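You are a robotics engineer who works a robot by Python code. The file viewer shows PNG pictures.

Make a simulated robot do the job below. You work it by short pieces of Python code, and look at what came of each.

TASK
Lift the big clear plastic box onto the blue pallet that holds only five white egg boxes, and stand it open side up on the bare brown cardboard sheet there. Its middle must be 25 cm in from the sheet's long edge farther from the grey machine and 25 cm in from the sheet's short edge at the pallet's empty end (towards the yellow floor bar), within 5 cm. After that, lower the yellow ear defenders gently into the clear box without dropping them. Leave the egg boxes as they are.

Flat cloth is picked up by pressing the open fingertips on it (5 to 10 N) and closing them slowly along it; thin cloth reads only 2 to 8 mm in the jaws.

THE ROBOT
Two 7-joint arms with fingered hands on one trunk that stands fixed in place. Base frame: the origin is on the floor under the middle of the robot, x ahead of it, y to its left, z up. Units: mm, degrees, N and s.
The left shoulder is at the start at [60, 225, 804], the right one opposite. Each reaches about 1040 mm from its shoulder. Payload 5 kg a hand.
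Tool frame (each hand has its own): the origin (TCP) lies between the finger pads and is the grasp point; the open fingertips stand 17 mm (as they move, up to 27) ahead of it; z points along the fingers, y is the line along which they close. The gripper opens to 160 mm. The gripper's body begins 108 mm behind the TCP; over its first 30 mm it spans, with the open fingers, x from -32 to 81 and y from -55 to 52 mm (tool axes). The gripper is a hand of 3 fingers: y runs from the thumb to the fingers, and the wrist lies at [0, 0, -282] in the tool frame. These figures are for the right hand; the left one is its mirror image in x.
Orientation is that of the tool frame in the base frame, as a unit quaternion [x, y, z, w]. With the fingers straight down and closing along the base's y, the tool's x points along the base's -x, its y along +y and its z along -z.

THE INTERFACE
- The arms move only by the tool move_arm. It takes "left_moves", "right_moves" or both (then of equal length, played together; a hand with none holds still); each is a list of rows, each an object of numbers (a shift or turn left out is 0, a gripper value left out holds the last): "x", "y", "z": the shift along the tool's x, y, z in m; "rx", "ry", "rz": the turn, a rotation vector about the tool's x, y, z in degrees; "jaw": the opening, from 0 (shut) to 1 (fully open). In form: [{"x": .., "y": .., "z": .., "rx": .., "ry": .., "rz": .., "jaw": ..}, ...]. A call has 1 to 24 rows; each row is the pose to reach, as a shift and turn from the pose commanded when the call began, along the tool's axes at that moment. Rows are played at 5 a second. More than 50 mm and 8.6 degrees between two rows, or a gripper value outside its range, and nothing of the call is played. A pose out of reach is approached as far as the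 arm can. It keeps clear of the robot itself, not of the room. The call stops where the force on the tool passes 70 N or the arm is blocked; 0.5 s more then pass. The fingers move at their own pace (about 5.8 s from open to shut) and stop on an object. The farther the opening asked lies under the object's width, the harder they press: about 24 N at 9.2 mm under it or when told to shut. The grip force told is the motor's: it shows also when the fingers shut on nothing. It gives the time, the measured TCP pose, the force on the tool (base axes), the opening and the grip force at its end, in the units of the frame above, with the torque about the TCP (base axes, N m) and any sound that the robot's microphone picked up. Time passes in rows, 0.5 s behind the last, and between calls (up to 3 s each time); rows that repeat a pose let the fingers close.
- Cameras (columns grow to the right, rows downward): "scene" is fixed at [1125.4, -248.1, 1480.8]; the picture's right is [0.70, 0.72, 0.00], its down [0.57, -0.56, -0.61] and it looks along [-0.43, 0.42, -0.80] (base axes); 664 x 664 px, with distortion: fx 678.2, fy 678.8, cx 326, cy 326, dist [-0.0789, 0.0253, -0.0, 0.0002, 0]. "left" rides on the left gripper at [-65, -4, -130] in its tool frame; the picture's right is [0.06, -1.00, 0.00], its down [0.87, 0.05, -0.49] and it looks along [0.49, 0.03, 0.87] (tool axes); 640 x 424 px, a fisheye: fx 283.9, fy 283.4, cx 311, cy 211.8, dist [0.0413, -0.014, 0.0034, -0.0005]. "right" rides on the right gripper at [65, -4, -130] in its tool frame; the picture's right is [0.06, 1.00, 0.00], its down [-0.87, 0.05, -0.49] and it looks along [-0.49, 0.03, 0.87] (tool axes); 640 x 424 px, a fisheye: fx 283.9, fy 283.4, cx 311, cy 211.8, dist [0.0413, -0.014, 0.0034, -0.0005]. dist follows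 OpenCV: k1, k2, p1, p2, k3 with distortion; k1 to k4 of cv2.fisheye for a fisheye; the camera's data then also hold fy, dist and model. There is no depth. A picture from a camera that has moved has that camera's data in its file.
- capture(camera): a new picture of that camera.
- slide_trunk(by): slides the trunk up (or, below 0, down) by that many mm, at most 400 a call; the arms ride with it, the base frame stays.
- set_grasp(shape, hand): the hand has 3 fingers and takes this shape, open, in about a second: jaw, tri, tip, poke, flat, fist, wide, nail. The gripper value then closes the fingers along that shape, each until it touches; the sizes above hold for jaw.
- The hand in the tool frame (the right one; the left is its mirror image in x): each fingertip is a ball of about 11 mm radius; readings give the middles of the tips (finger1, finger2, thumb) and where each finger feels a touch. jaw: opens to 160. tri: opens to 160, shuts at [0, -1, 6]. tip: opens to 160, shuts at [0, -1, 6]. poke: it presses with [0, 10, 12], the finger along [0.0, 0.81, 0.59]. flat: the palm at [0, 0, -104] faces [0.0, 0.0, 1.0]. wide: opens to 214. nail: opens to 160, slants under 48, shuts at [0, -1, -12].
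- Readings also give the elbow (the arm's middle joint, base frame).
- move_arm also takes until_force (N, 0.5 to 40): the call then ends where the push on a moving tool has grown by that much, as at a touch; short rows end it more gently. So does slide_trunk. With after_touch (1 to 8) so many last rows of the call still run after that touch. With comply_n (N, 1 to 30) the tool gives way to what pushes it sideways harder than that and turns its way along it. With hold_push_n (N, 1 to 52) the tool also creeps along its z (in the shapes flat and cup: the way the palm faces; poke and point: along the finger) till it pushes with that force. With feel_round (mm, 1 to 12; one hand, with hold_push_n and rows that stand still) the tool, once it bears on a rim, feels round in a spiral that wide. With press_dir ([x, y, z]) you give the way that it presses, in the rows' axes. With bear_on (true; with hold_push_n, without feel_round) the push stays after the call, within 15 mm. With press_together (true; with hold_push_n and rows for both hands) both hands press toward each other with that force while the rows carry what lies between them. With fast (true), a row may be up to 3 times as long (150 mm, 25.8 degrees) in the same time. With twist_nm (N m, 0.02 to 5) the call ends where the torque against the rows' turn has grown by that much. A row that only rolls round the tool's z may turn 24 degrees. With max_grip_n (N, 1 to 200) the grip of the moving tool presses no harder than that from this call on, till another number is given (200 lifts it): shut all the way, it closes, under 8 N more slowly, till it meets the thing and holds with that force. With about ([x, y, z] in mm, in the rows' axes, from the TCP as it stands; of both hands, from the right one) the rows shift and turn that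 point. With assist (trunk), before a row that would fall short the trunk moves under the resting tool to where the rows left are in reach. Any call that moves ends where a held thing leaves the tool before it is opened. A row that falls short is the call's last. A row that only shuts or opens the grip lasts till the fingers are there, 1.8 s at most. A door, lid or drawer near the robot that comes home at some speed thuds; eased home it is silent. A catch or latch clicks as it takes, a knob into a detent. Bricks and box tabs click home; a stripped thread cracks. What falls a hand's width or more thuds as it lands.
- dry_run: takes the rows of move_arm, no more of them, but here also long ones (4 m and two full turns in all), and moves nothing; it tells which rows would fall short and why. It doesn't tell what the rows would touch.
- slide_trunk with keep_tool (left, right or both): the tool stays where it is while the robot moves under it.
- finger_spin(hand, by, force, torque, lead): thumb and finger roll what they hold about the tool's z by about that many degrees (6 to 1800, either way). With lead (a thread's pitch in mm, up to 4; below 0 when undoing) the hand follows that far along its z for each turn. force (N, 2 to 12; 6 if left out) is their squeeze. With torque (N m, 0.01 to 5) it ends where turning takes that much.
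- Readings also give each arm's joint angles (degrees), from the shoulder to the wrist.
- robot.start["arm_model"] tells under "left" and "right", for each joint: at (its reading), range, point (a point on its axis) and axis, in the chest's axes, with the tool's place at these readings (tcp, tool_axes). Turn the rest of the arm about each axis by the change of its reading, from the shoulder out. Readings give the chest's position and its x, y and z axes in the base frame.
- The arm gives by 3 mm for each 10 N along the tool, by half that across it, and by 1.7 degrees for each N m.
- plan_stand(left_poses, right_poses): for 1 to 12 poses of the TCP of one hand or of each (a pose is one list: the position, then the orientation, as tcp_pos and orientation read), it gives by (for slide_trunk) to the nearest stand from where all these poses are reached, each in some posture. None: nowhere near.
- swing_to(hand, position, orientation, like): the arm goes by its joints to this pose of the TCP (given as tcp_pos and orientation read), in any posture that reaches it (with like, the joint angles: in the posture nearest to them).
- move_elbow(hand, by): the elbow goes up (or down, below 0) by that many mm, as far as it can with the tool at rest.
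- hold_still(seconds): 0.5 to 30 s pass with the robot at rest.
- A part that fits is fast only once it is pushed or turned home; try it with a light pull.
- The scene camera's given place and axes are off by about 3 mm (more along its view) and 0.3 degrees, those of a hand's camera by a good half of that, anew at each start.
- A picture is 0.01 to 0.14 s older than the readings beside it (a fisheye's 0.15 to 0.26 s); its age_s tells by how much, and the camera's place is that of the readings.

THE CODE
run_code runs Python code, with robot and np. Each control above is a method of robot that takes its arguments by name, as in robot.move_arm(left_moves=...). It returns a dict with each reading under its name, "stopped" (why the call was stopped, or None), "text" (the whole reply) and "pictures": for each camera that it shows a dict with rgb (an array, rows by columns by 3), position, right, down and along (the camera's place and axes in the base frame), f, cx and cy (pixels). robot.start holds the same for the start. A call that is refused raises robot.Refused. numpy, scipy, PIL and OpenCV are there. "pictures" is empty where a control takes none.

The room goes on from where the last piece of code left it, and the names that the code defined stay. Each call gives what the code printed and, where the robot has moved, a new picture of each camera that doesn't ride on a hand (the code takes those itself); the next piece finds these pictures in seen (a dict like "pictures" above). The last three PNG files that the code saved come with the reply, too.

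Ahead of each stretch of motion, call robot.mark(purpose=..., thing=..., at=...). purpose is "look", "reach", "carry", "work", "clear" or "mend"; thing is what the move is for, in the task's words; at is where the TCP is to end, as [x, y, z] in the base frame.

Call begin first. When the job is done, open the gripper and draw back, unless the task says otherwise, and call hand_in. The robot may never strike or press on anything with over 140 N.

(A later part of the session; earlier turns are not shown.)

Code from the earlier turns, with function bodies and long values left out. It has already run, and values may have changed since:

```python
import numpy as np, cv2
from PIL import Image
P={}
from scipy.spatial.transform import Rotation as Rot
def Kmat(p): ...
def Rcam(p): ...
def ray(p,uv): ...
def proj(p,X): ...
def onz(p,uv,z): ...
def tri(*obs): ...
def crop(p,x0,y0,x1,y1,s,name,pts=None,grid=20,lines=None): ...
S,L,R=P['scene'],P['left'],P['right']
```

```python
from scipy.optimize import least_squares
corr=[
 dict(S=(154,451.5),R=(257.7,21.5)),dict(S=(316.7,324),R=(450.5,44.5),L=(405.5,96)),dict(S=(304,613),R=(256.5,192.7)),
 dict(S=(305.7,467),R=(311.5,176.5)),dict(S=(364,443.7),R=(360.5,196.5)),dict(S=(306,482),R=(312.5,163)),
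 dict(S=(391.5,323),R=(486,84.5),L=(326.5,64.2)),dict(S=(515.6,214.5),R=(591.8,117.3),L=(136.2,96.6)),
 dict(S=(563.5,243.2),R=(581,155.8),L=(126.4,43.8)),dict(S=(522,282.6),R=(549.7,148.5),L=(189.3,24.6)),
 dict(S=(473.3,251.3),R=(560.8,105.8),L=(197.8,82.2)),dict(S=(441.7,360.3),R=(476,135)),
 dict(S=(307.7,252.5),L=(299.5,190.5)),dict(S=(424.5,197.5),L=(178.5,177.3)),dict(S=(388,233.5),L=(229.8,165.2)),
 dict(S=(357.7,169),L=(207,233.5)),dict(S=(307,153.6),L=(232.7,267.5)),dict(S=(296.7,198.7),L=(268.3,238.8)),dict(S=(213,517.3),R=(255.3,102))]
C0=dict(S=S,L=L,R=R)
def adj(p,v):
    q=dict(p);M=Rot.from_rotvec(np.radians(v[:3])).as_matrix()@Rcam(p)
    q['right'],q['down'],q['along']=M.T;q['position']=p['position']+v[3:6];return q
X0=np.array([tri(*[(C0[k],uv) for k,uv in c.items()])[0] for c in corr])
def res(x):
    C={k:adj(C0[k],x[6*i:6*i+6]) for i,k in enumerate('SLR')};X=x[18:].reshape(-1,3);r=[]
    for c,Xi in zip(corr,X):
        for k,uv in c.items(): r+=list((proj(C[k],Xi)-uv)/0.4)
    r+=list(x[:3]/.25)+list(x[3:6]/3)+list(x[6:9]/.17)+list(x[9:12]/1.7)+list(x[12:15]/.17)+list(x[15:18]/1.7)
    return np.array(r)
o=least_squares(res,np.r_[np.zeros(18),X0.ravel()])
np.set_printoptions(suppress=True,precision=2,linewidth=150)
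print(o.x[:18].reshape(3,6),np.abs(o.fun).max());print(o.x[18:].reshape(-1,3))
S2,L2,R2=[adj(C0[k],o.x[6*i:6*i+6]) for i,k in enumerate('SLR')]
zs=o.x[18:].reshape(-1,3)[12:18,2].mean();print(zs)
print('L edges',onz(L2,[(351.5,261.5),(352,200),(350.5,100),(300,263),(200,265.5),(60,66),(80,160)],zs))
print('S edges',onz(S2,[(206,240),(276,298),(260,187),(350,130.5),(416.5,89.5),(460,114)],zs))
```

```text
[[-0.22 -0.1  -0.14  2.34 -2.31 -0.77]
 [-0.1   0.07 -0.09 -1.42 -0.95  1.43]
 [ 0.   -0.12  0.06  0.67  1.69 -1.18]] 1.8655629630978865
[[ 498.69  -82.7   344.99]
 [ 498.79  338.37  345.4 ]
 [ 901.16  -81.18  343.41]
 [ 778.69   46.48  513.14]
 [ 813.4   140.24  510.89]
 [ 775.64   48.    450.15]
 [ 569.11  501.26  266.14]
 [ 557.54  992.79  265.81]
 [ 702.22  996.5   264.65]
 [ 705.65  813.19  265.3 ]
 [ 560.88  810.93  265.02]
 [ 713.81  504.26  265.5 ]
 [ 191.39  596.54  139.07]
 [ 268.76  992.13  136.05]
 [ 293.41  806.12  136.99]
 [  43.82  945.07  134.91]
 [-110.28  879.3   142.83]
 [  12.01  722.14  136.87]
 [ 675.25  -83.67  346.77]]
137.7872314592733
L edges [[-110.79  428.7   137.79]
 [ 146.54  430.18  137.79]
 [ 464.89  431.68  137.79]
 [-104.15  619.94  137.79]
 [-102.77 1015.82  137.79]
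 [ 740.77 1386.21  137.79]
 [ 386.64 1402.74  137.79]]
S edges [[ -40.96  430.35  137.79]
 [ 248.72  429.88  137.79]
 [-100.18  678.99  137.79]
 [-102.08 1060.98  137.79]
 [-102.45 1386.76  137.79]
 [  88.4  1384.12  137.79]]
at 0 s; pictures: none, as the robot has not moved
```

```python
def cc(pts,x0,y0,s): return (np.array(pts,float)+.5)/s-.5+[x0,y0]
rimS=cc([(400,222),(550,170),(700,122),(850,78),(1160,510),(1120,574),(1000,627),(850,685),(600,785),(420,858),(315,880),(240,835),(180,680),(130,550),(85,400),(110,325),(250,272)],150,260,4)
rimR=cc([(275,60),(225,180),(150,350),(95,500),(68,600),(100,685),(300,765),(500,850),(700,935),(1190,520),(900,245),(700,120),(500,25)],215,0,4)
rimL=cc([(370,50),(400,145),(500,215),(700,350),(850,475),(940,535),(990,480),(1020,380)],360,0,4)
def sdf(XY,cx,cy,yaw,a,b,r):
    c,s=np.cos(np.radians(yaw)),np.sin(np.radians(yaw));d=XY[:,:2]-[cx,cy]
    q=np.abs(np.c_[d@[c,s],d@[-s,c]])-[a-r,b-r]
    return np.linalg.norm(np.maximum(q,0),axis=1)+np.minimum(q.max(1),0)-r
def rr(cx,cy,yaw,a,b,r,z):
    pts=[]
    for k,(sx,sy) in enumerate([(1,1),(-1,1),(-1,-1),(1,-1)]):
        for t in np.radians(np.linspace(90*k,90*k+90,8)): pts.append([sx*(a-r)+r*np.cos(t),sy*(b-r)+r*np.sin(t)])
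    pts.append(pts[0]);pts=np.array(pts)
    pts=np.vstack([np.linspace(p,q,6) for p,q in zip(pts[:-1],pts[1:])])
    c,s=np.cos(np.radians(yaw)),np.sin(np.radians(yaw))
    return np.c_[pts@np.array([[c,s],[-s,c]])+[cx,cy],np.full(len(pts),z)]
f=lambda x:np.concatenate([sdf(onz(p,u,x[6]),*x[:6]) for p,u in [(S2,rimS),(R2,rimR),(L2,rimL)]])
o=least_squares(f,[680,130,70,200,140,40,580]);rim=o.x;print(rim,o.fun)
flR=cc([(400,138),(500,175),(700,275),(850,368),(892,420),(870,480),(760,665),(700,714),(560,648),(400,577),(250,512),(226,470),(290,290),(345,175)],215,0,4)
flS=cc([(230,680),(285,622),(440,567),(640,492),(820,425),(870,455),(920,535),(265,790)],150,260,4)
f=lambda x:np.concatenate([sdf(onz(p,u,x[6]),*x[:6]) for p,u in [(S2,flS),(R2,flR)]])
o=least_squares(f,[680,130,70,170,110,30,350]);flo=o.x;print(flo,o.fun)
ln=[rr(*rim),rr(*flo)]
crop(S2,150,260,470,560,4,'a.png',lines=ln,grid=0)
crop(R2,215,0,535,260,4,'b.png',lines=ln,grid=0)
crop(L2,360,0,640,160,4,'c.png',lines=ln,grid=0)
```

```text
[679.25 139.27  69.21 191.41 136.89  41.   584.18] [-1.67 -0.96 -2.25 -3.   -5.17 -0.73  1.22  0.58  1.    1.82  0.59  0.05  0.28  1.32 -1.64  0.7  -1.33 -0.37 -1.6  -0.17 -0.7  -1.77  0.86 -2.08
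 -0.46  0.93  7.89 -0.01  0.89 -1.26 -1.95  0.33  1.04  1.01  2.43  1.4   4.57 -1.8 ]
[678.52 140.01  69.4  169.06 113.21  30.09 344.64] [-0.51  0.16 -1.21 -0.98  0.9  -3.84 -1.99  0.32 -0.52  0.8   1.89 -0.75  0.54  2.41  1.46  2.78 -0.52 -0.37 -0.93 -1.74  1.88  0.23]
at 0 s; pictures: a.png, b.png, c.png
```

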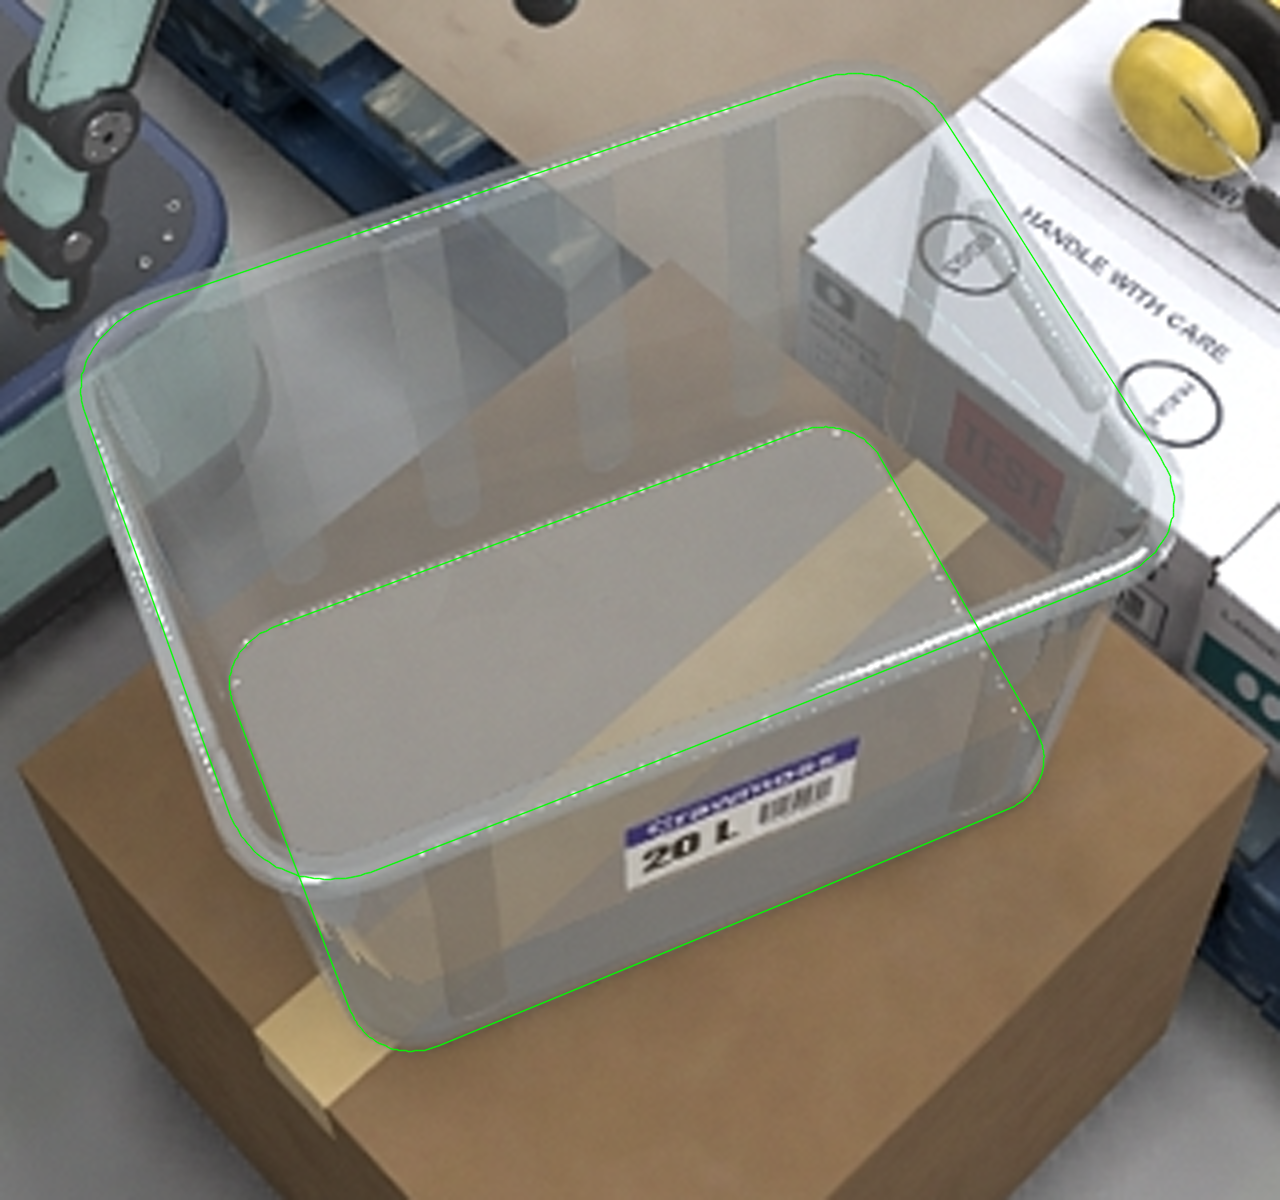

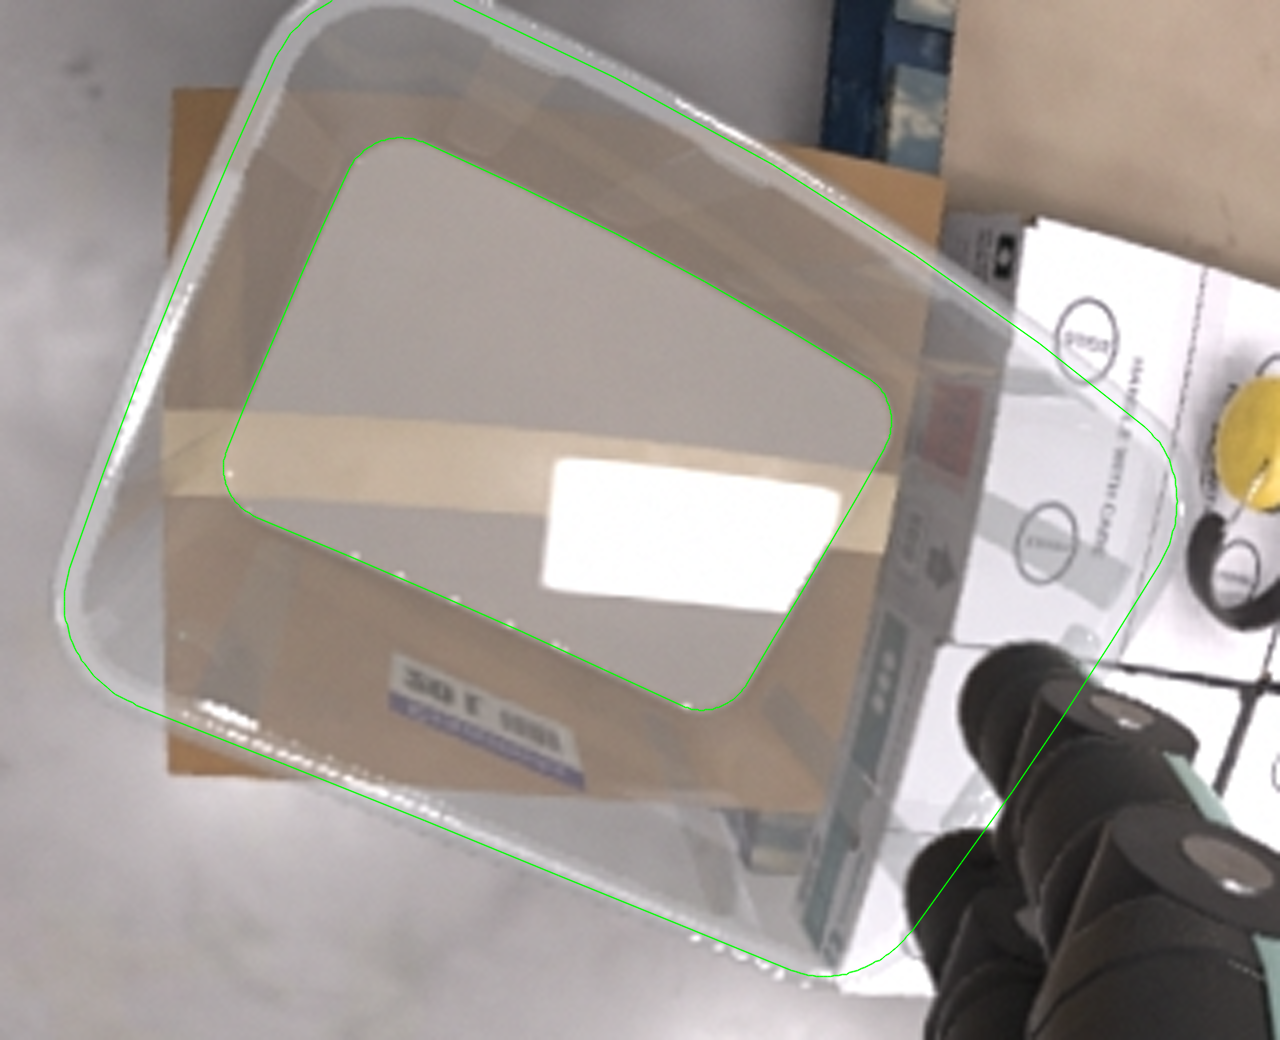

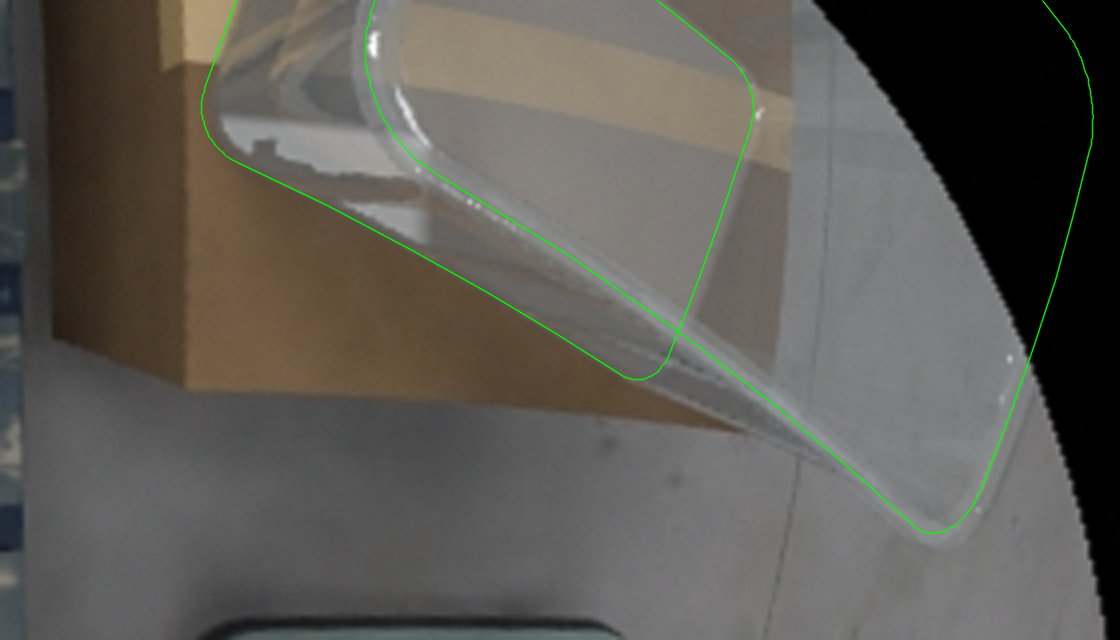

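```python
print('wire end',tri((S2,(445,284)),(R2,(531.3,114.5)),(L2,(268,50))))
print('band end near',tri((S2,(463.5,307.5)),(R2,(519.5,130.5)),(L2,(266,27))))
print('band end far',tri((S2,(492,283)),(R2,(542,136)),(L2,(219,32.5))))
for z in (300,305):
    print(z,onz(L2,[(214.5,57),(273.6,55),(232,79.5),(258,77),(230,36),(256,32.5),(245,0),(241.7,60),(246.7,50)],z))
print(onz(S2,[(505,314),(500,320),(490,324),(508,300)],290))
def onx(p,uv,x):
    d=ray(p,uv);o=p['position'];return o+d*((x-o[0])/d[:,0])[:,None]
print(proj(S2,[R['position'],L['position']]))
crop(S2,130,140,320,350,6,'a.png',grid=10,pts=proj(S2,[[653,37.7-92,848-5],[653-15,37.7+90,848-7],[653+15,37.7+90,848-7],[653,37.7,848+104],R['position']]))
crop(S2,340,0,480,140,8,'b.png',grid=10,pts=proj(S2,[[508.7,543.4-92,817.7-5],[508.7-15,543.4+91,817.7-6],[508.7+15,543.4+91,817.7-6],L['position']]))
```

```text
wire end (array([611.7, 622.5, 337.6]), [array([-0.4, -0.1]), array([ 0.1, -0.9]), array([-0.5, -1.5])])
band end near (array([666.9, 628.2, 298.5]), [array([-0.6, -0.1]), array([ 0., -1.]), array([-0.7, -1.7])])
band end far (array([668.1, 733.9, 293.8]), [array([-0.5,  0.9]), array([ 0.7, -0.2]), array([-0.2, -0.4])])
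300 [[612.14 748.56 300.  ]
 [598.21 615.79 300.  ]
 [554.69 714.55 300.  ]
 [552.81 654.88 300.  ]
 [653.83 707.63 300.  ]
 [653.07 649.51 300.  ]
 [730.7  667.13 300.  ]
 [595.68 687.2  300.  ]
 [616.59 673.66 300.  ]]
305 [[611.82 746.95 305.  ]
 [598.   615.19 305.  ]
 [554.82 713.19 305.  ]
 [552.95 653.98 305.  ]
 [653.19 706.33 305.  ]
 [652.44 648.65 305.  ]
 [729.47 666.14 305.  ]
 [595.49 686.05 305.  ]
 [616.24 672.62 305.  ]]
[[741.96 687.36 290.  ]
 [744.28 665.55 290.  ]
 [735.38 640.57 290.  ]
 [722.48 725.26 290.  ]]
[[169.08 179.7 ]
 [443.56  32.83]]
at 0 s; pictures: a.png, b.png
```

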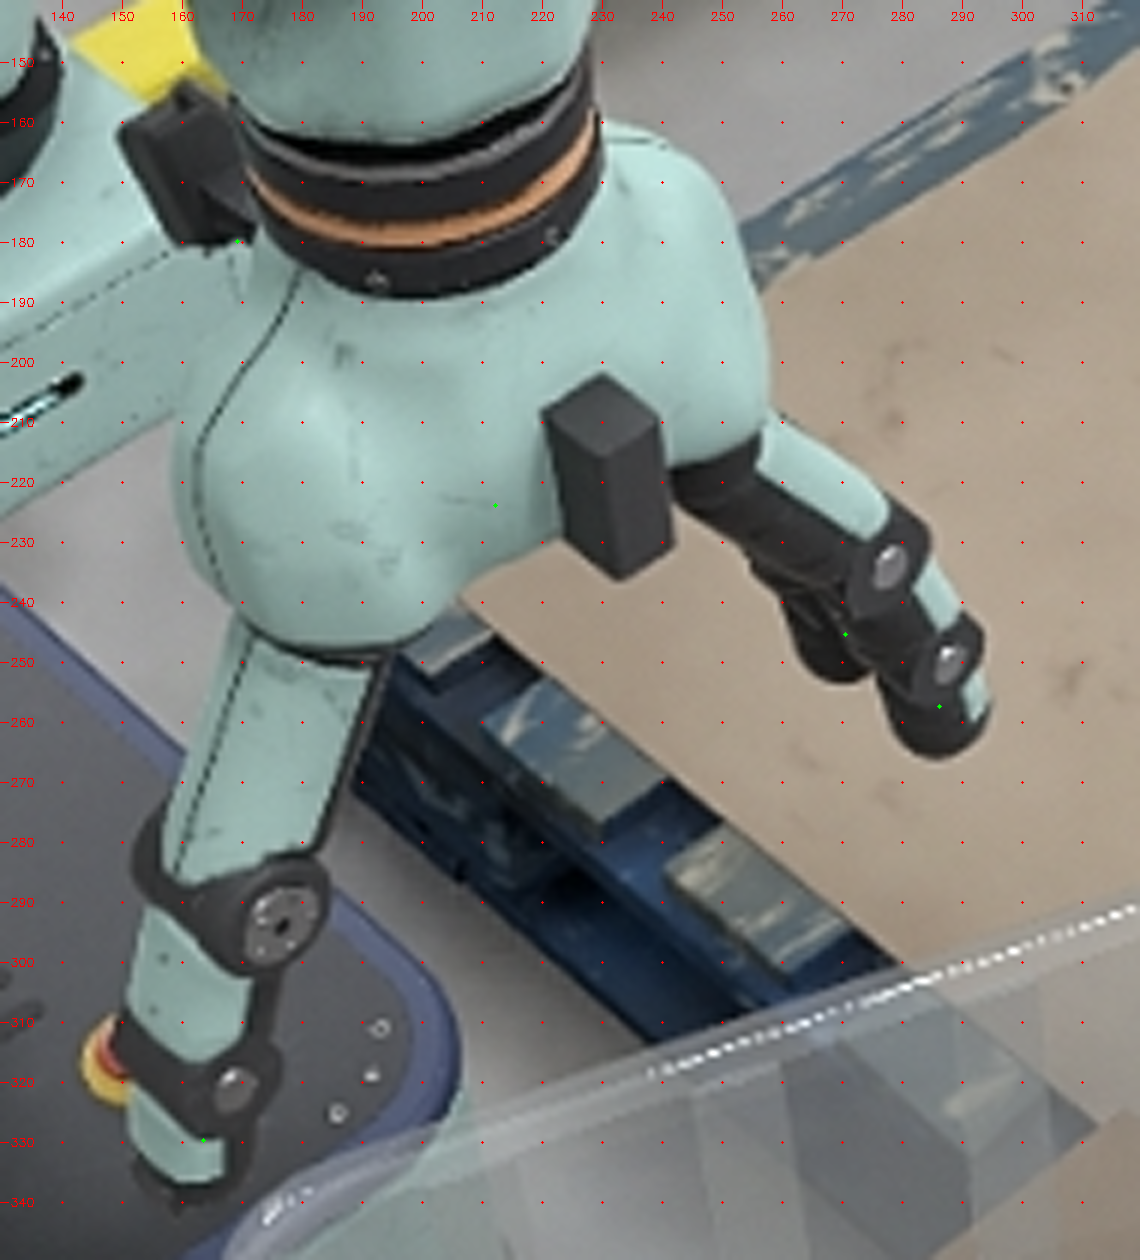

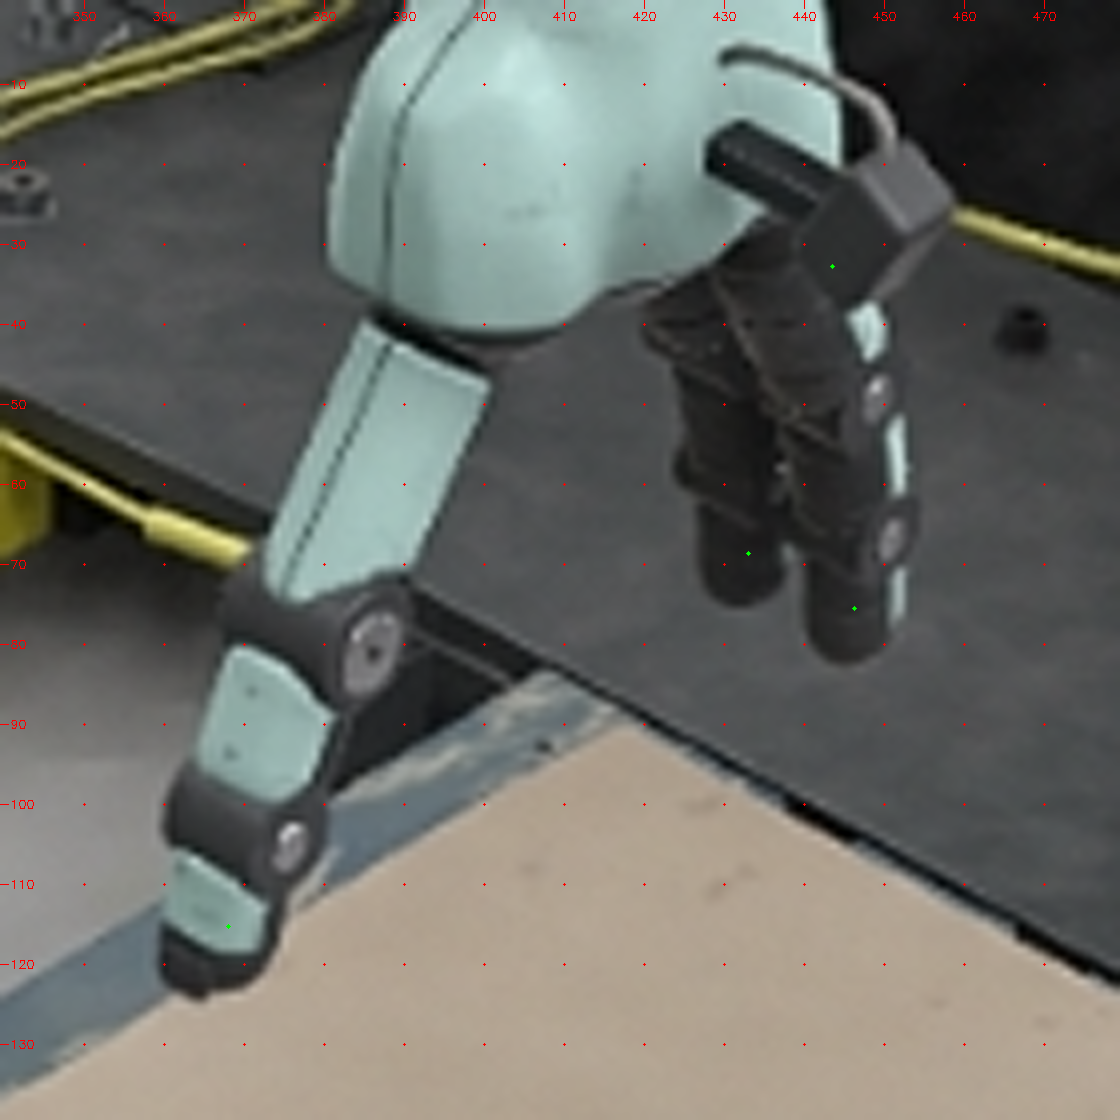

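```python
tcp=np.array(robot.start['right_tcp_pos'])
print('thumb',onx(S2,[(176.5,293.7),(168.5,321),(181,248)],653+13)-tcp)
print('finger',onx(S2,[(277.7,234),(287.5,250),(252,216)],653+27)-tcp)
print('thumb R',onx(R2,[(115.3,219.5),(130.5,182.5)],653-13)-tcp)
print('finger R',onx(R2,[(521.5,216),(495,177)],653-27)-tcp)
AM=robot.start['arm_model']
def fk(side,q,chest=803.9):
    m=AM[side];T=np.eye(4);pts=[];axs=[]
    for i in range(7):
        a=np.array(m['axis'][i]);a/=np.linalg.norm(a);p=np.array(m['point'][i])
        pts.append(T[:3,:3]@p+T[:3,3]+[0,0,chest]);axs.append(T[:3,:3]@a)
        Ri=Rot.from_rotvec(a*np.radians(q[i]-m['at'][i])).as_matrix();Ti=np.eye(4);Ti[:3,:3]=Ri;Ti[:3,3]=p-Ri@p;T=T@Ti
    return T[:3,:3]@m['tcp']+T[:3,3]+[0,0,chest],T[:3,:3]@np.array(m['tool_axes']).T,np.array(pts),np.array(axs)
def down(yaw_y):  # fingers down, tool y heading (deg) in base
    y=np.array([np.cos(np.radians(yaw_y)),np.sin(np.radians(yaw_y)),0]);z=np.array([0,0,-1.]);return np.array([np.cross(y,z),y,z]).T
def pose(p,M): return list(map(float,p))+list(map(float,Rot.from_matrix(M).as_quat()))
for name,ps in dict(
  near_thumb_in=[pose([553,187,530],down(159.3)),pose([553,187,620],down(159.3)),pose([14,680,323],down(180))],
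  near_thumb_in_90=[pose([553,187,530],down(159.3)),pose([553,187,620],down(159.3)),pose([147,547,323],down(270))],
  near_fing_in=[pose([553,187,530],down(-20.7)),pose([553,187,620],down(-20.7)),pose([147,547,323],down(90))],
  ear=[pose([607,680,300],down(90)),pose([607,680,480],down(90)),pose([105,680,480],down(90)),pose([105,680,175],down(90))]).items():
    print(name,robot.plan_stand(left_poses=ps)['text'])
print(robot.plan_stand(right_poses=[pose([242,515,350],down(120))])['text'])
```

```text
thumb [[ 13.   -69.72  53.06]
 [ 13.   -88.36  20.15]
 [ 13.   -50.83 112.51]]
finger [[ 27.    69.87  57.71]
 [ 27.    83.28  20.34]
 [ 27.    35.76 109.87]]
thumb R [[-13.   -73.37  51.59]
 [-13.   -86.8   18.68]]
finger R [[-27.    74.13  56.67]
 [-27.    87.13  18.35]]
near_thumb_in by: 0.0
near_thumb_in_90 by: 0.0
near_fing_in by: 0.0
ear by: None
by: None
at 0 s; pictures: scene
```

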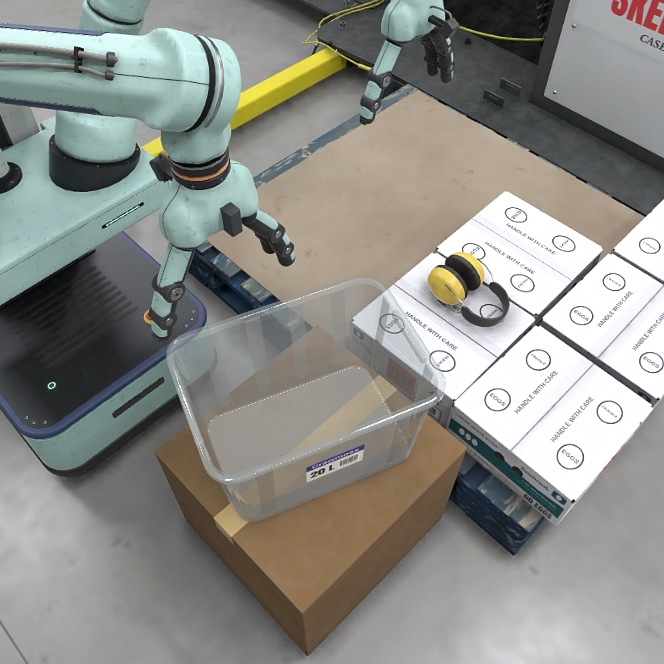

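```python
for p in [[607,680,300],[607,680,480],[105,680,480],[105,680,175],[147,680,175]]:
    print(p,[ (yw,robot.plan_stand(left_poses=[pose(p,down(yw))])['text']) for yw in (90,270)])
def ik(side,p,M,q0,chest=803.9,w=0.02):
    rg=np.array(AM[side]['range'])
    def f(q):
        t,Rm,_,_=fk(side,q,chest);return np.r_[t-p,np.degrees(Rot.from_matrix(Rm@M.T).as_rotvec())*5,w*(q-q0)]
    o=least_squares(f,np.clip(q0,rg[:,0]+1,rg[:,1]-1),bounds=(rg[:,0],rg[:,1]));return o.x,np.linalg.norm(o.fun[:6])
q0=np.array(AM['left']['at'])
def chain(ps,q,chest=803.9,side='left'):
    t,Rm,_,_=fk(side,q,chest)
    for p,M in ps:
        p=np.array(p,float);rv=Rot.from_matrix(M@Rm.T).as_rotvec()
        for s in np.linspace(0,1,9)[1:]:
            q,e=ik(side,t+(p-t)*s,Rot.from_rotvec(rv*s).as_matrix()@Rm,q,chest)
        t,Rm=p,M;print(p,q.round(0),round(e,1),fk(side,q,chest)[2][3].round(0))
    return q
print('A');chain([([553,187,620],down(159.3)),([553,187,530],down(159.3)),([350,500,600],down(170)),([14,680,323],down(180)),([607,680,300],down(90)),([147,680,175],down(90))],q0)
print('B');chain([([553,187,620],down(-20.7)),([553,187,530],down(-20.7)),([350,450,600],down(40)),([147,547,323],down(90)),([607,680,300],down(90)),([105,680,175],down(90))],q0)
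```

```text
[607, 680, 300] [(90, 'by: None'), (270, 'by: None')]
[607, 680, 480] [(90, 'by: 0.0'), (270, 'by: 0.0')]
[105, 680, 480] [(90, 'by: 0.0'), (270, 'by: 0.0')]
[105, 680, 175] [(90, 'by: 0.0'), (270, 'by: 0.0')]
[147, 680, 175] [(90, 'by: 0.0'), (270, 'by: 0.0')]
A
[553. 187. 620.] [-28.  33. -26. 109. -22.  50. 158.] 0.0 [ 290.  238. 1135.]
[553. 187. 530.] [-23.  42. -24. 111. -17.  36. 161.] 0.0 [ 340.  224. 1094.]
[350. 500. 600.] [  2.  10. -40. 127. -26.  38. 132.] 0.0 [ 161.  386. 1160.]
[ 14. 680. 323.] [ 98.  43.   4. 110.  -6.   8.  86.] 0.0 [ 19. 598. 951.]
[607. 680. 300.] [ 43.  78.  -0.  33. -35.  65.  38.] 0.0 [355. 494. 751.]
[147. 680. 175.] [ 80.  64.  -1.  93. -36.   5.  42.] 0.0 [124. 623. 807.]
B
[553. 187. 620.] [ -7.  31.   1. 109. -43.  55.  -6.] 0.0 [ 298.  308. 1119.]
[553. 187. 530.] [ -5.  40.  -1. 111. -45.  42.   2.] 0.0 [ 346.  297. 1079.]
[350. 450. 600.] [ 12.   7. -22. 133. -37.  37.  19.] 0.0 [ 141.  390. 1163.]
[147. 547. 323.] [ 62.  44. -16. 131. -19. -16.  45.] 0.0 [192. 574. 957.]
[607. 680. 300.] [ 40.  79. -11.  33. -23.  64.  35.] 0.0 [364. 485. 753.]
[105. 680. 175.] [ 85.  64.  -1.  94. -24.   3.  27.] 0.0 [ 94. 627. 808.]
at 0 s; pictures: scene
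```

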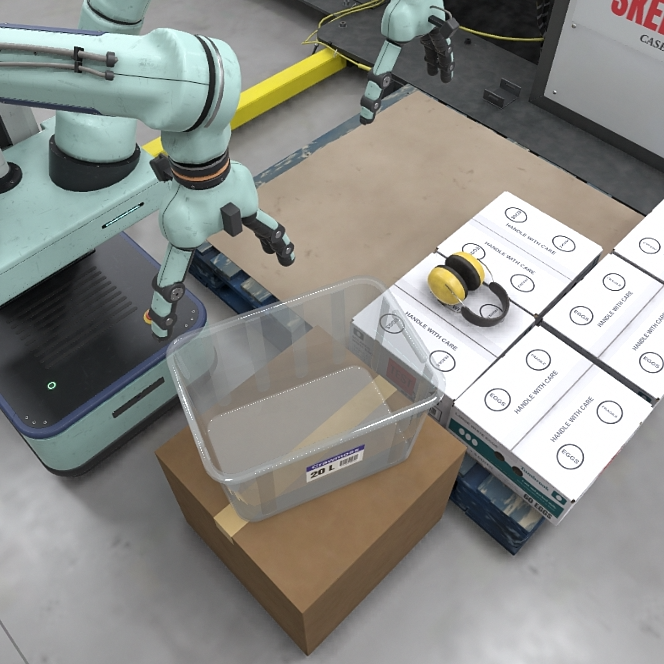

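```python
def Rq(q): return Rot.from_quat(q).as_matrix()
cmd={s:(np.array(robot.start[s+'_tcp_pos'],float),Rq(robot.start[s+'_orientation'])) for s in ('left','right')}
def row(side,p,M,jaw=None,base=None):
    p0,M0=base or cmd[side];d=M0.T@(np.array(p,float)-p0)/1000;rv=np.degrees(Rot.from_matrix(M0.T@M).as_rotvec())
    r=dict(x=float(d[0]),y=float(d[1]),z=float(d[2]),rx=float(rv[0]),ry=float(rv[1]),rz=float(rv[2]))
    if jaw is not None:r['jaw']=float(jaw)
    return r
print(robot.dry_run(left_moves=[row('left',[607,680,z],down(90)) for z in (480,400,350,320,300)])['text'])
for z in (400,350,320,310): print(z,robot.plan_stand(left_poses=[pose([607,680,z],down(90))])['text'])
for x in (590,560,500): print(x,robot.plan_stand(left_poses=[pose([x,680,300],down(90))])['text'])
print(robot.dry_run(left_moves=[row('left',[530,400,750],down(30)),row('left',[553,187,640],down(-20.7)),row('left',[553,187,530],down(-20.7))])['text'])
```

```text
every row is in reach
left fingertips at the last pose, as now bent (base frame): [[623.0, 770.0, 294.0], [593.0, 770.0, 294.0], [607.0, 587.0, 295.0]]
400 by: -100.0
350 by: -100.0
320 by: -100.0
310 by: -100.0
590 by: -100.0
560 by: -100.0
500 by: -100.0
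every row is in reach
left fingertips at the last pose, as now bent (base frame): [[632.0, 140.0, 524.0], [643.0, 168.0, 524.0], [466.0, 219.0, 525.0]]
at 0 s; pictures: scene
```

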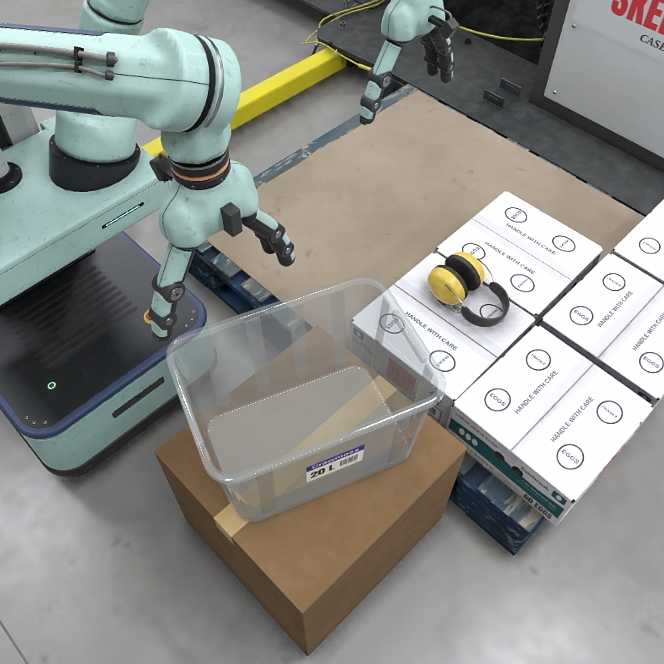

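```python
BC=np.array([679.,139.6]);BY=69.3
def Rz(a): return Rot.from_euler('z',a,degrees=True).as_matrix()
def wallpose(c,yaw,zb,tilt,thumb_in,depth=68):
    # box frame: origin bottom centre; n = inward normal of near wall
    n=Rz(yaw-90)@[1,0,0];l=Rz(yaw)@[1,0,0]
    M=down(yaw+90 if thumb_in else yaw-90)
    M=Rot.from_rotvec(-l*np.radians(tilt)).as_matrix()@M
    return np.r_[c,zb+243-depth]-n*125.5,M
print(wallpose(BC,BY,345,15,True))
for ti in (True,False):
    print(ti)
    ps=[wallpose(BC,BY,460,15,ti),wallpose(BC,BY,345,15,ti),wallpose(BC,BY,425,15,ti),wallpose([560,480],78,425,15,ti),wallpose([350,640],85,420,15,ti),wallpose([147,680],90,300,15,ti),wallpose([147,680],90,138,15,ti),wallpose([147,680],90,280,15,ti),([607,680,450],down(90)),([607,680,300],down(90)),([607,680,450],down(90)),([147,640,450],down(180)),([147,640,175],down(180))]
    chain(ps,q0)
    print(robot.dry_run(left_moves=[row('left',*p) for p in ps],right_moves=[row('right',[620,-140,848],down(90)) for p in ps])['text'])
```

```text
(array([561.6 , 183.96, 520.  ]), array([[-0.35, -0.9 ,  0.24],
       [-0.94,  0.34, -0.09],
       [ 0.  , -0.26, -0.97]]))
True
[561.6  183.96 635.  ] [-30.  26. -29. 120. -15.  28. 162.] 0.0 [ 248.  260. 1159.]
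[561.6  183.96 520.  ] [-20.  39. -23. 122.  -8.   9. 164.] 0.0 [ 328.  247. 1105.]
[561.6  183.96 600.  ] [-27.  30. -27. 121. -13.  22. 163.] 0.0 [ 271.  255. 1146.]
[437.24 506.09 600.  ] [ 21.  12. -21. 123.  -2.  27. 114.] 0.0 [ 168.  409. 1146.]
[224.98 650.94 595.  ] [ 53.   8. -26. 120.  17.  39.  65.] 0.0 [ 103.  439. 1143.]
[ 21.5 680.  475. ] [ 86.  26. -22. 115.  43.  43.  18.] 0.0 [  59.  541. 1055.]
[ 21.5 680.  313. ] [ 94.  47. -11. 106.  64.  32.   3.] 0.0 [ 29. 609. 924.]
[ 21.5 680.  455. ] [ 88.  29. -20. 115.  46.  41.  16.] 0.0 [  56.  551. 1041.]
[607. 680. 450.] [ 28.  62. -30.  51.  -6.  68.  26.] 0.0 [378. 458. 889.]
[607. 680. 300.] [ 35.  80. -28.  33.  -3.  65.  28.] 0.0 [377. 469. 752.]
[607. 680. 450.] [ 28.  62. -30.  51.  -6.  68.  26.] 0.0 [378. 458. 889.]
[147. 640. 450.] [ 48.  29. -37. 123.  41.  21.  54.] 0.0 [ 192.  508. 1059.]
[147. 640. 175.] [ 81.  64.   1. 100.  54.  -6.  47.] 0.0 [119. 624. 811.]
every row is in reach
left fingertips at the last pose, as now bent (base frame): [[57.0, 655.0, 169.0], [56.0, 625.0, 169.0], [239.0, 640.0, 170.0]]
right fingertips at the last pose, as now bent (base frame): [[605.0, -49.0, 841.0], [635.0, -49.0, 841.0], [620.0, -231.0, 843.0]]
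False
[561.6  183.96 635.  ] [ -6.  23.   0. 120. -43.  33.   5.] 0.0 [ 254.  325. 1143.]
[561.6  183.96 520.  ] [-11.  37. -12. 122. -49.  12.  21.] 0.0 [ 329.  283. 1099.]
[561.6  183.96 600.  ] [ -8.  27.  -3. 121. -45.  26.   9.] 0.0 [ 276.  316. 1132.]
[437.24 506.09 600.  ] [ 45.  12.   5. 123. -18.  28. -52.] 0.0 [ 147.  433. 1138.]
[224.98 650.94 595.  ] [  78.    8.    2.  120.    9.   37. -108.] 0.0 [  80.  444. 1142.]
[ 21.5 680.  475. ] [ 107.   25.    4.  115.   29.   34. -147.] 0.0 [   3.  528. 1064.]
[ 21.5 680.  313. ] [ 111.   47.   11.  106.   40.   18. -154.] 0.0 [-48. 593. 930.]
[ 21.5 680.  455. ] [ 108.   27.    5.  115.   31.   32. -148.] 0.0 [  -4.  538. 1050.]
[607. 680. 450.] [ 19.  70. -59.  51.  23.  75.  11.] 0.0 [411. 415. 864.]
[607. 680. 300.] [ 30.  85. -56.  33.  27.  70.  17.] 0.0 [393. 442. 737.]
[607. 680. 450.] [ 19.  70. -59.  51.  23.  75.  11.] 0.0 [411. 415. 864.]
[147. 640. 450.] [ 25.  49. -72. 123.  66.  50.  22.] 0.0 [325. 468. 987.]
[147. 640. 175.] [ 43.  81. -52. 100.  98.  47.  12.] 0.0 [330. 517. 736.]
every row is in reach
left fingertips at the last pose, as now bent (base frame): [[57.0, 655.0, 169.0], [56.0, 625.0, 169.0], [239.0, 640.0, 170.0]]
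right fingertips at the last pose, as now bent (base frame): [[605.0, -49.0, 841.0], [635.0, -49.0, 841.0], [620.0, -231.0, 843.0]]
at 0 s; pictures: scene
```

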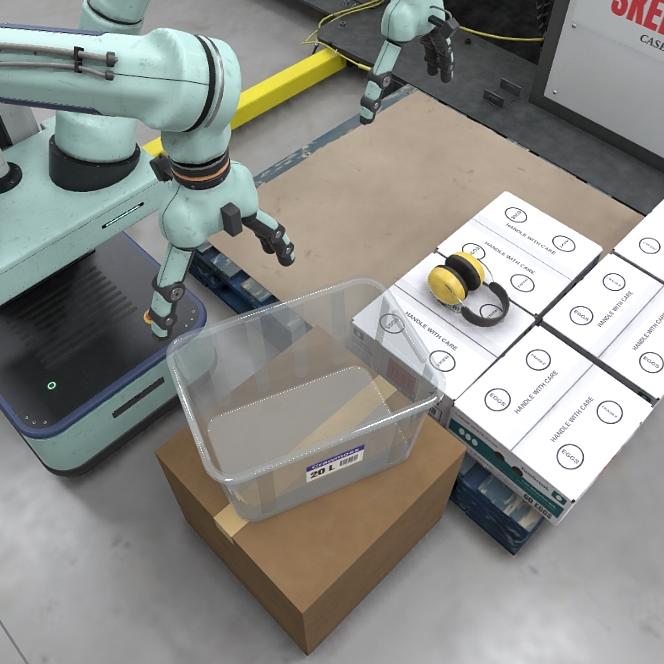

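```python
from scipy.interpolate import PchipInterpolator, CubicSpline
from scipy.spatial.transform import Slerp
def smooth(wps,n=None,side='left',vmax=42,wmax=7,ease=(.25,.3)):
    ps=np.array([cmd[side][0]]+[np.array(w[0],float) for w in wps]);Ms=Rot.from_matrix([cmd[side][1]]+[w[1] for w in wps])
    d=np.maximum(np.linalg.norm(np.diff(ps,axis=0),axis=1)/vmax,np.degrees((Ms[1:]*Ms[:-1].inv()).magnitude())/wmax)
    u=np.r_[0,np.cumsum(d)];fp=PchipInterpolator(u,ps);rv=PchipInterpolator(u,(Ms*Ms[0].inv()).as_rotvec())
    t=np.linspace(0,1,1001);v=np.minimum(1,np.minimum((t+.02)/ease[0],(1.02-t)/ease[1]));s=np.cumsum(v);s=(s-s[0])/(s[-1]-s[0])
    if n is None:n=int(np.ceil(u[-1]/v.mean()))
    uu=np.interp(np.arange(1,n+1)/n,t,s)*u[-1]
    return [(fp(a),(Rot.from_rotvec(rv(a))*Ms[0]).as_matrix()) for a in uu]
def steps(path,side='left'):
    ps=np.array([cmd[side][0]]+[p for p,_ in path]);Ms=Rot.from_matrix([cmd[side][1]]+[M for _,M in path])
    return len(path),np.linalg.norm(np.diff(ps,axis=0),axis=1).max().round(1),np.degrees((Ms[1:]*Ms[:-1].inv()).magnitude()).max().round(1)
def show(r):
    print('\n'.join(l for l in r['text'].split('\n') if not l.startswith('right_') and not l.startswith('chest axes')))
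def play(path,jaw=None,side='left',**kw):
    global last
    js=jaw if isinstance(jaw,(list,np.ndarray)) else [jaw]*len(path)
    r=robot.move_arm(**{side+'_moves':[row(side,p,M,j) for (p,M),j in zip(path,js)]},**kw);last=r
    cmd[side]=(np.array(path[-1][0],float),path[-1][1]) if not r['stopped'] else (np.array(r[side+'_tcp_pos'],float),Rq(r[side+'_orientation']))
    show(r);print('stopped',r['stopped'],'| err',np.array(r[side+'_tcp_pos'])-path[-1][0],np.degrees(Rot.from_matrix(Rq(r[side+'_orientation'])@path[-1][1].T).as_rotvec()))
    return r
dL=Rcam(L).T@Rcam(L2);tL=Rcam(L).T@(L2['position']-L['position'])
dR=Rcam(R).T@Rcam(R2);tR=Rcam(R).T@(R2['position']-R['position'])
def cap(c):
    p=dict(robot.capture(camera=c)['pictures'][c])
    if c=='scene': q=dict(S2);q['rgb']=p['rgb'];return q
    d,t=(dL,tL) if c=='left' else (dR,tR)
    M=Rcam(p);p['position']=p['position']+M@t;p['right'],p['down'],p['along']=(M@d).T;return p
def full(p,name,**kw): crop(p,0,0,p['rgb'].shape[1],p['rgb'].shape[0],2,name,grid=kw.pop('grid',0),**kw)
G,GM=wallpose(BC,BY,345,15,True)
pre=G-GM[:,2]*120
path=smooth([(pre+[-5,45,45],Rz(-7)@GM),(pre,GM)],n=17);print(steps(path))
print(robot.dry_run(left_moves=[row('left',*p) for p in path])['text'])
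robot.mark(purpose='reach',thing='big clear plastic box',at=[float(v) for v in G])
r=play(path,jaw=list(np.linspace(1,.4,18)[1:]))
L1=cap('left');S1=cap('scene');R1=cap('right')
full(L1,'a.png',lines=ln);full(R1,'b.png')
```

```text
(17, np.float64(31.1), np.float64(6.6))
every row is in reach
left fingertips at the last pose, as now bent (base frame): [[457.0, 239.0, 607.0], [446.0, 211.0, 607.0], [616.0, 162.0, 655.0]]
t: 4.0
left_tcp_pos: [533.4, 192.9, 636.3]
left_orientation: [-0.562, 0.817, -0.105, 0.076]
left_force: [-0.2, -0.5, 0.7]
left_ft_torque: [-0.03, -0.01, -0.01]
left_gripper_width: 62.1
left_grasp_force: 0.0
left_shape: jaw
left_fingertips: [[-15.3, 40.1, 6.2], [15.1, 40.5, 6.1], [0.6, -42.9, 4.8]]
left_joint angles: [-31.3, 22.4, -30.0, 125.4, -18.6, 25.6, 165.4]
left_elbow: [230.3, 275.4, 1169.1]
left joints allow a turn about the tool's z of: [360.0, -90.0]
trunk travel left (down, up): [-192.0, 398.0]
chest position: [0.5, -0.7, 805.1]
stopped None | err [ 0.85 -2.04  0.39] [ 0.37 -0.02 -0.21]
at 4 s; pictures: scene, a.png, b.png
```

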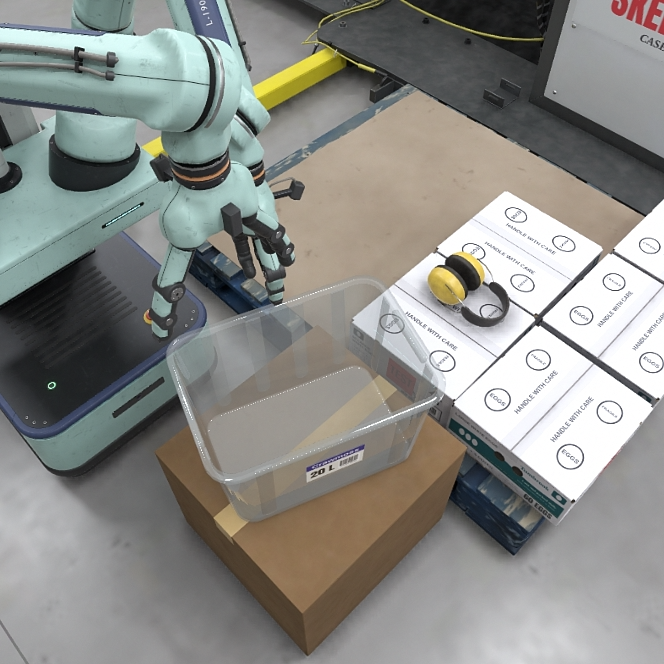

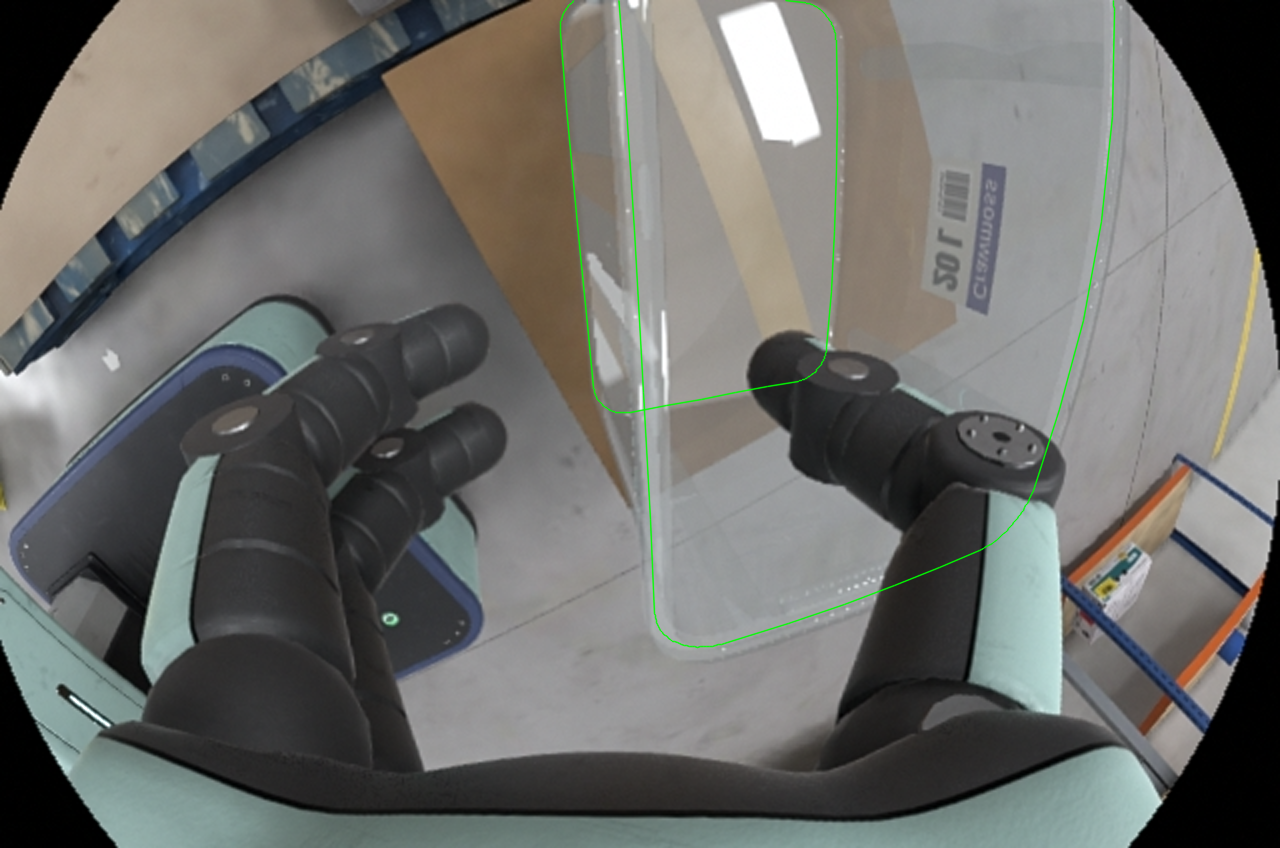

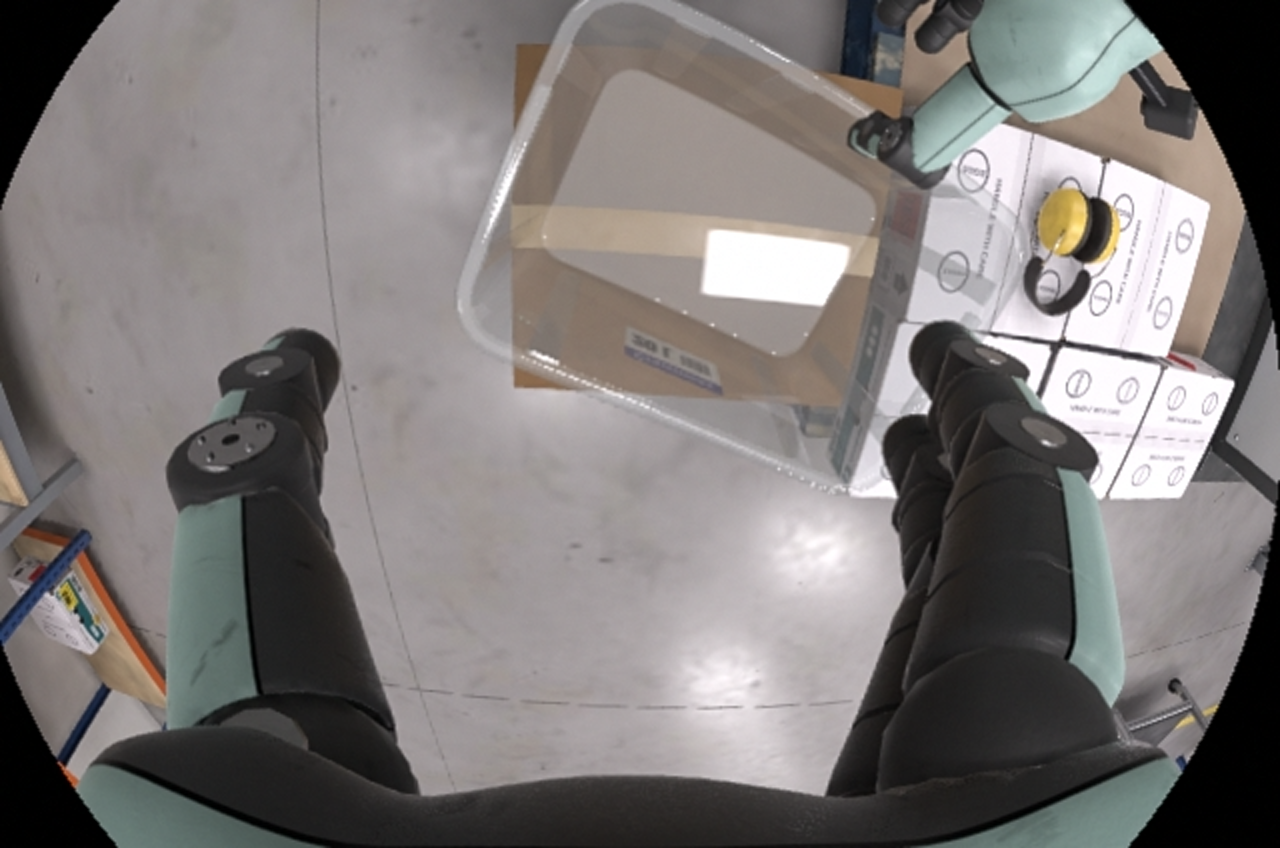

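```python
def toolcam(p,r,side='left'):
    M=Rq(r[side+'_orientation']);q=dict(p);q['position']=M.T@(p['position']-np.array(r[side+'_tcp_pos']));q['right'],q['down'],q['along']=(M.T@Rcam(p)).T;return q
T1=toolcam(L1,last);T0=toolcam(L2,robot.start)
h=lambda pts:cc(pts,0,0,2)
print('thumb joints',onx(T1,h([(1000,437),(847,368)]),-14),onx(T0,h([(1000,437),(972,365)]),-14))
print('finger joints',onx(T1,h([(235,423),(360,338)]),-27),onx(T0,h([(209,430),(255,356)]),-27))
print('thumb inner',onx(T1,h([(838,715),(870,620),(902,535),(830,482),(752,380)]),0))
print('thumb outer',onx(T1,h([(1060,705),(1058,520)]),0))
print('finger inner',onx(T1,h([(350,660),(330,500)]),-15),'outer',onx(T1,h([(142,650),(190,465)]),-15))
print('palm edge',onx(T1,h([(640,753),(420,770)]),-25))
# rim edges in box frame
def boxf(X,c=BC,yaw=BY): return (X-np.r_[c,0])@Rz(yaw)
for z in (578,584,590): print(z,boxf(onz(L1,h([(611,100),(652,100),(622,300),(666,300),(638,500),(672,500)]),z))[:,1], boxf(onz(L1,h([(1108,200),(1122,200),(700,657),(700,640)]),z))[:,:2].ravel())
crop(L1,270,0,400,340,3,'a.png',grid=0)
crop(S1,200,160,320,320,7,'b.png',grid=0)
```

```text
thumb joints [[-14.   -69.13 -56.1 ]
 [-14.   -49.06 -23.9 ]] [[-14.   -68.42 -59.16]
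 [-14.   -80.34 -29.34]]
finger joints [[-27.    68.76 -58.4 ]
 [-27.    59.21 -20.5 ]] [[-27.    65.93 -63.59]
 [-27.    78.48 -29.36]]
thumb inner [[  0.   -25.8  -97.01]
 [  0.   -35.09 -81.8 ]
 [  0.   -47.67 -63.89]
 [  0.   -39.3  -46.48]
 [  0.   -33.01   1.07]]
thumb outer [[   0.    -58.12 -103.19]
 [   0.    -82.72  -65.78]]
finger inner [[-15.    32.37 -97.06]
 [-15.    49.08 -65.3 ]] outer [[ -15.     66.17 -100.19]
 [ -15.     91.85  -52.62]]
palm edge [[ -25.     -1.1  -112.79]
 [ -25.     15.73 -114.79]]
578 [139.61 125.81 140.75 124.4  139.81 124.53] [  41.28 -153.6    42.39 -172.18 -206.52  109.13 -190.5   109.54]
584 [141.12 127.76 142.23 126.39 141.31 126.52] [  41.97 -142.76   43.05 -160.75 -197.95  111.61 -182.44  112.01]
590 [142.63 129.7  143.7  128.38 142.81 128.51] [  42.66 -131.92   43.7  -149.31 -189.37  114.09 -174.37  114.47]
at 4 s; pictures: a.png, b.png
```

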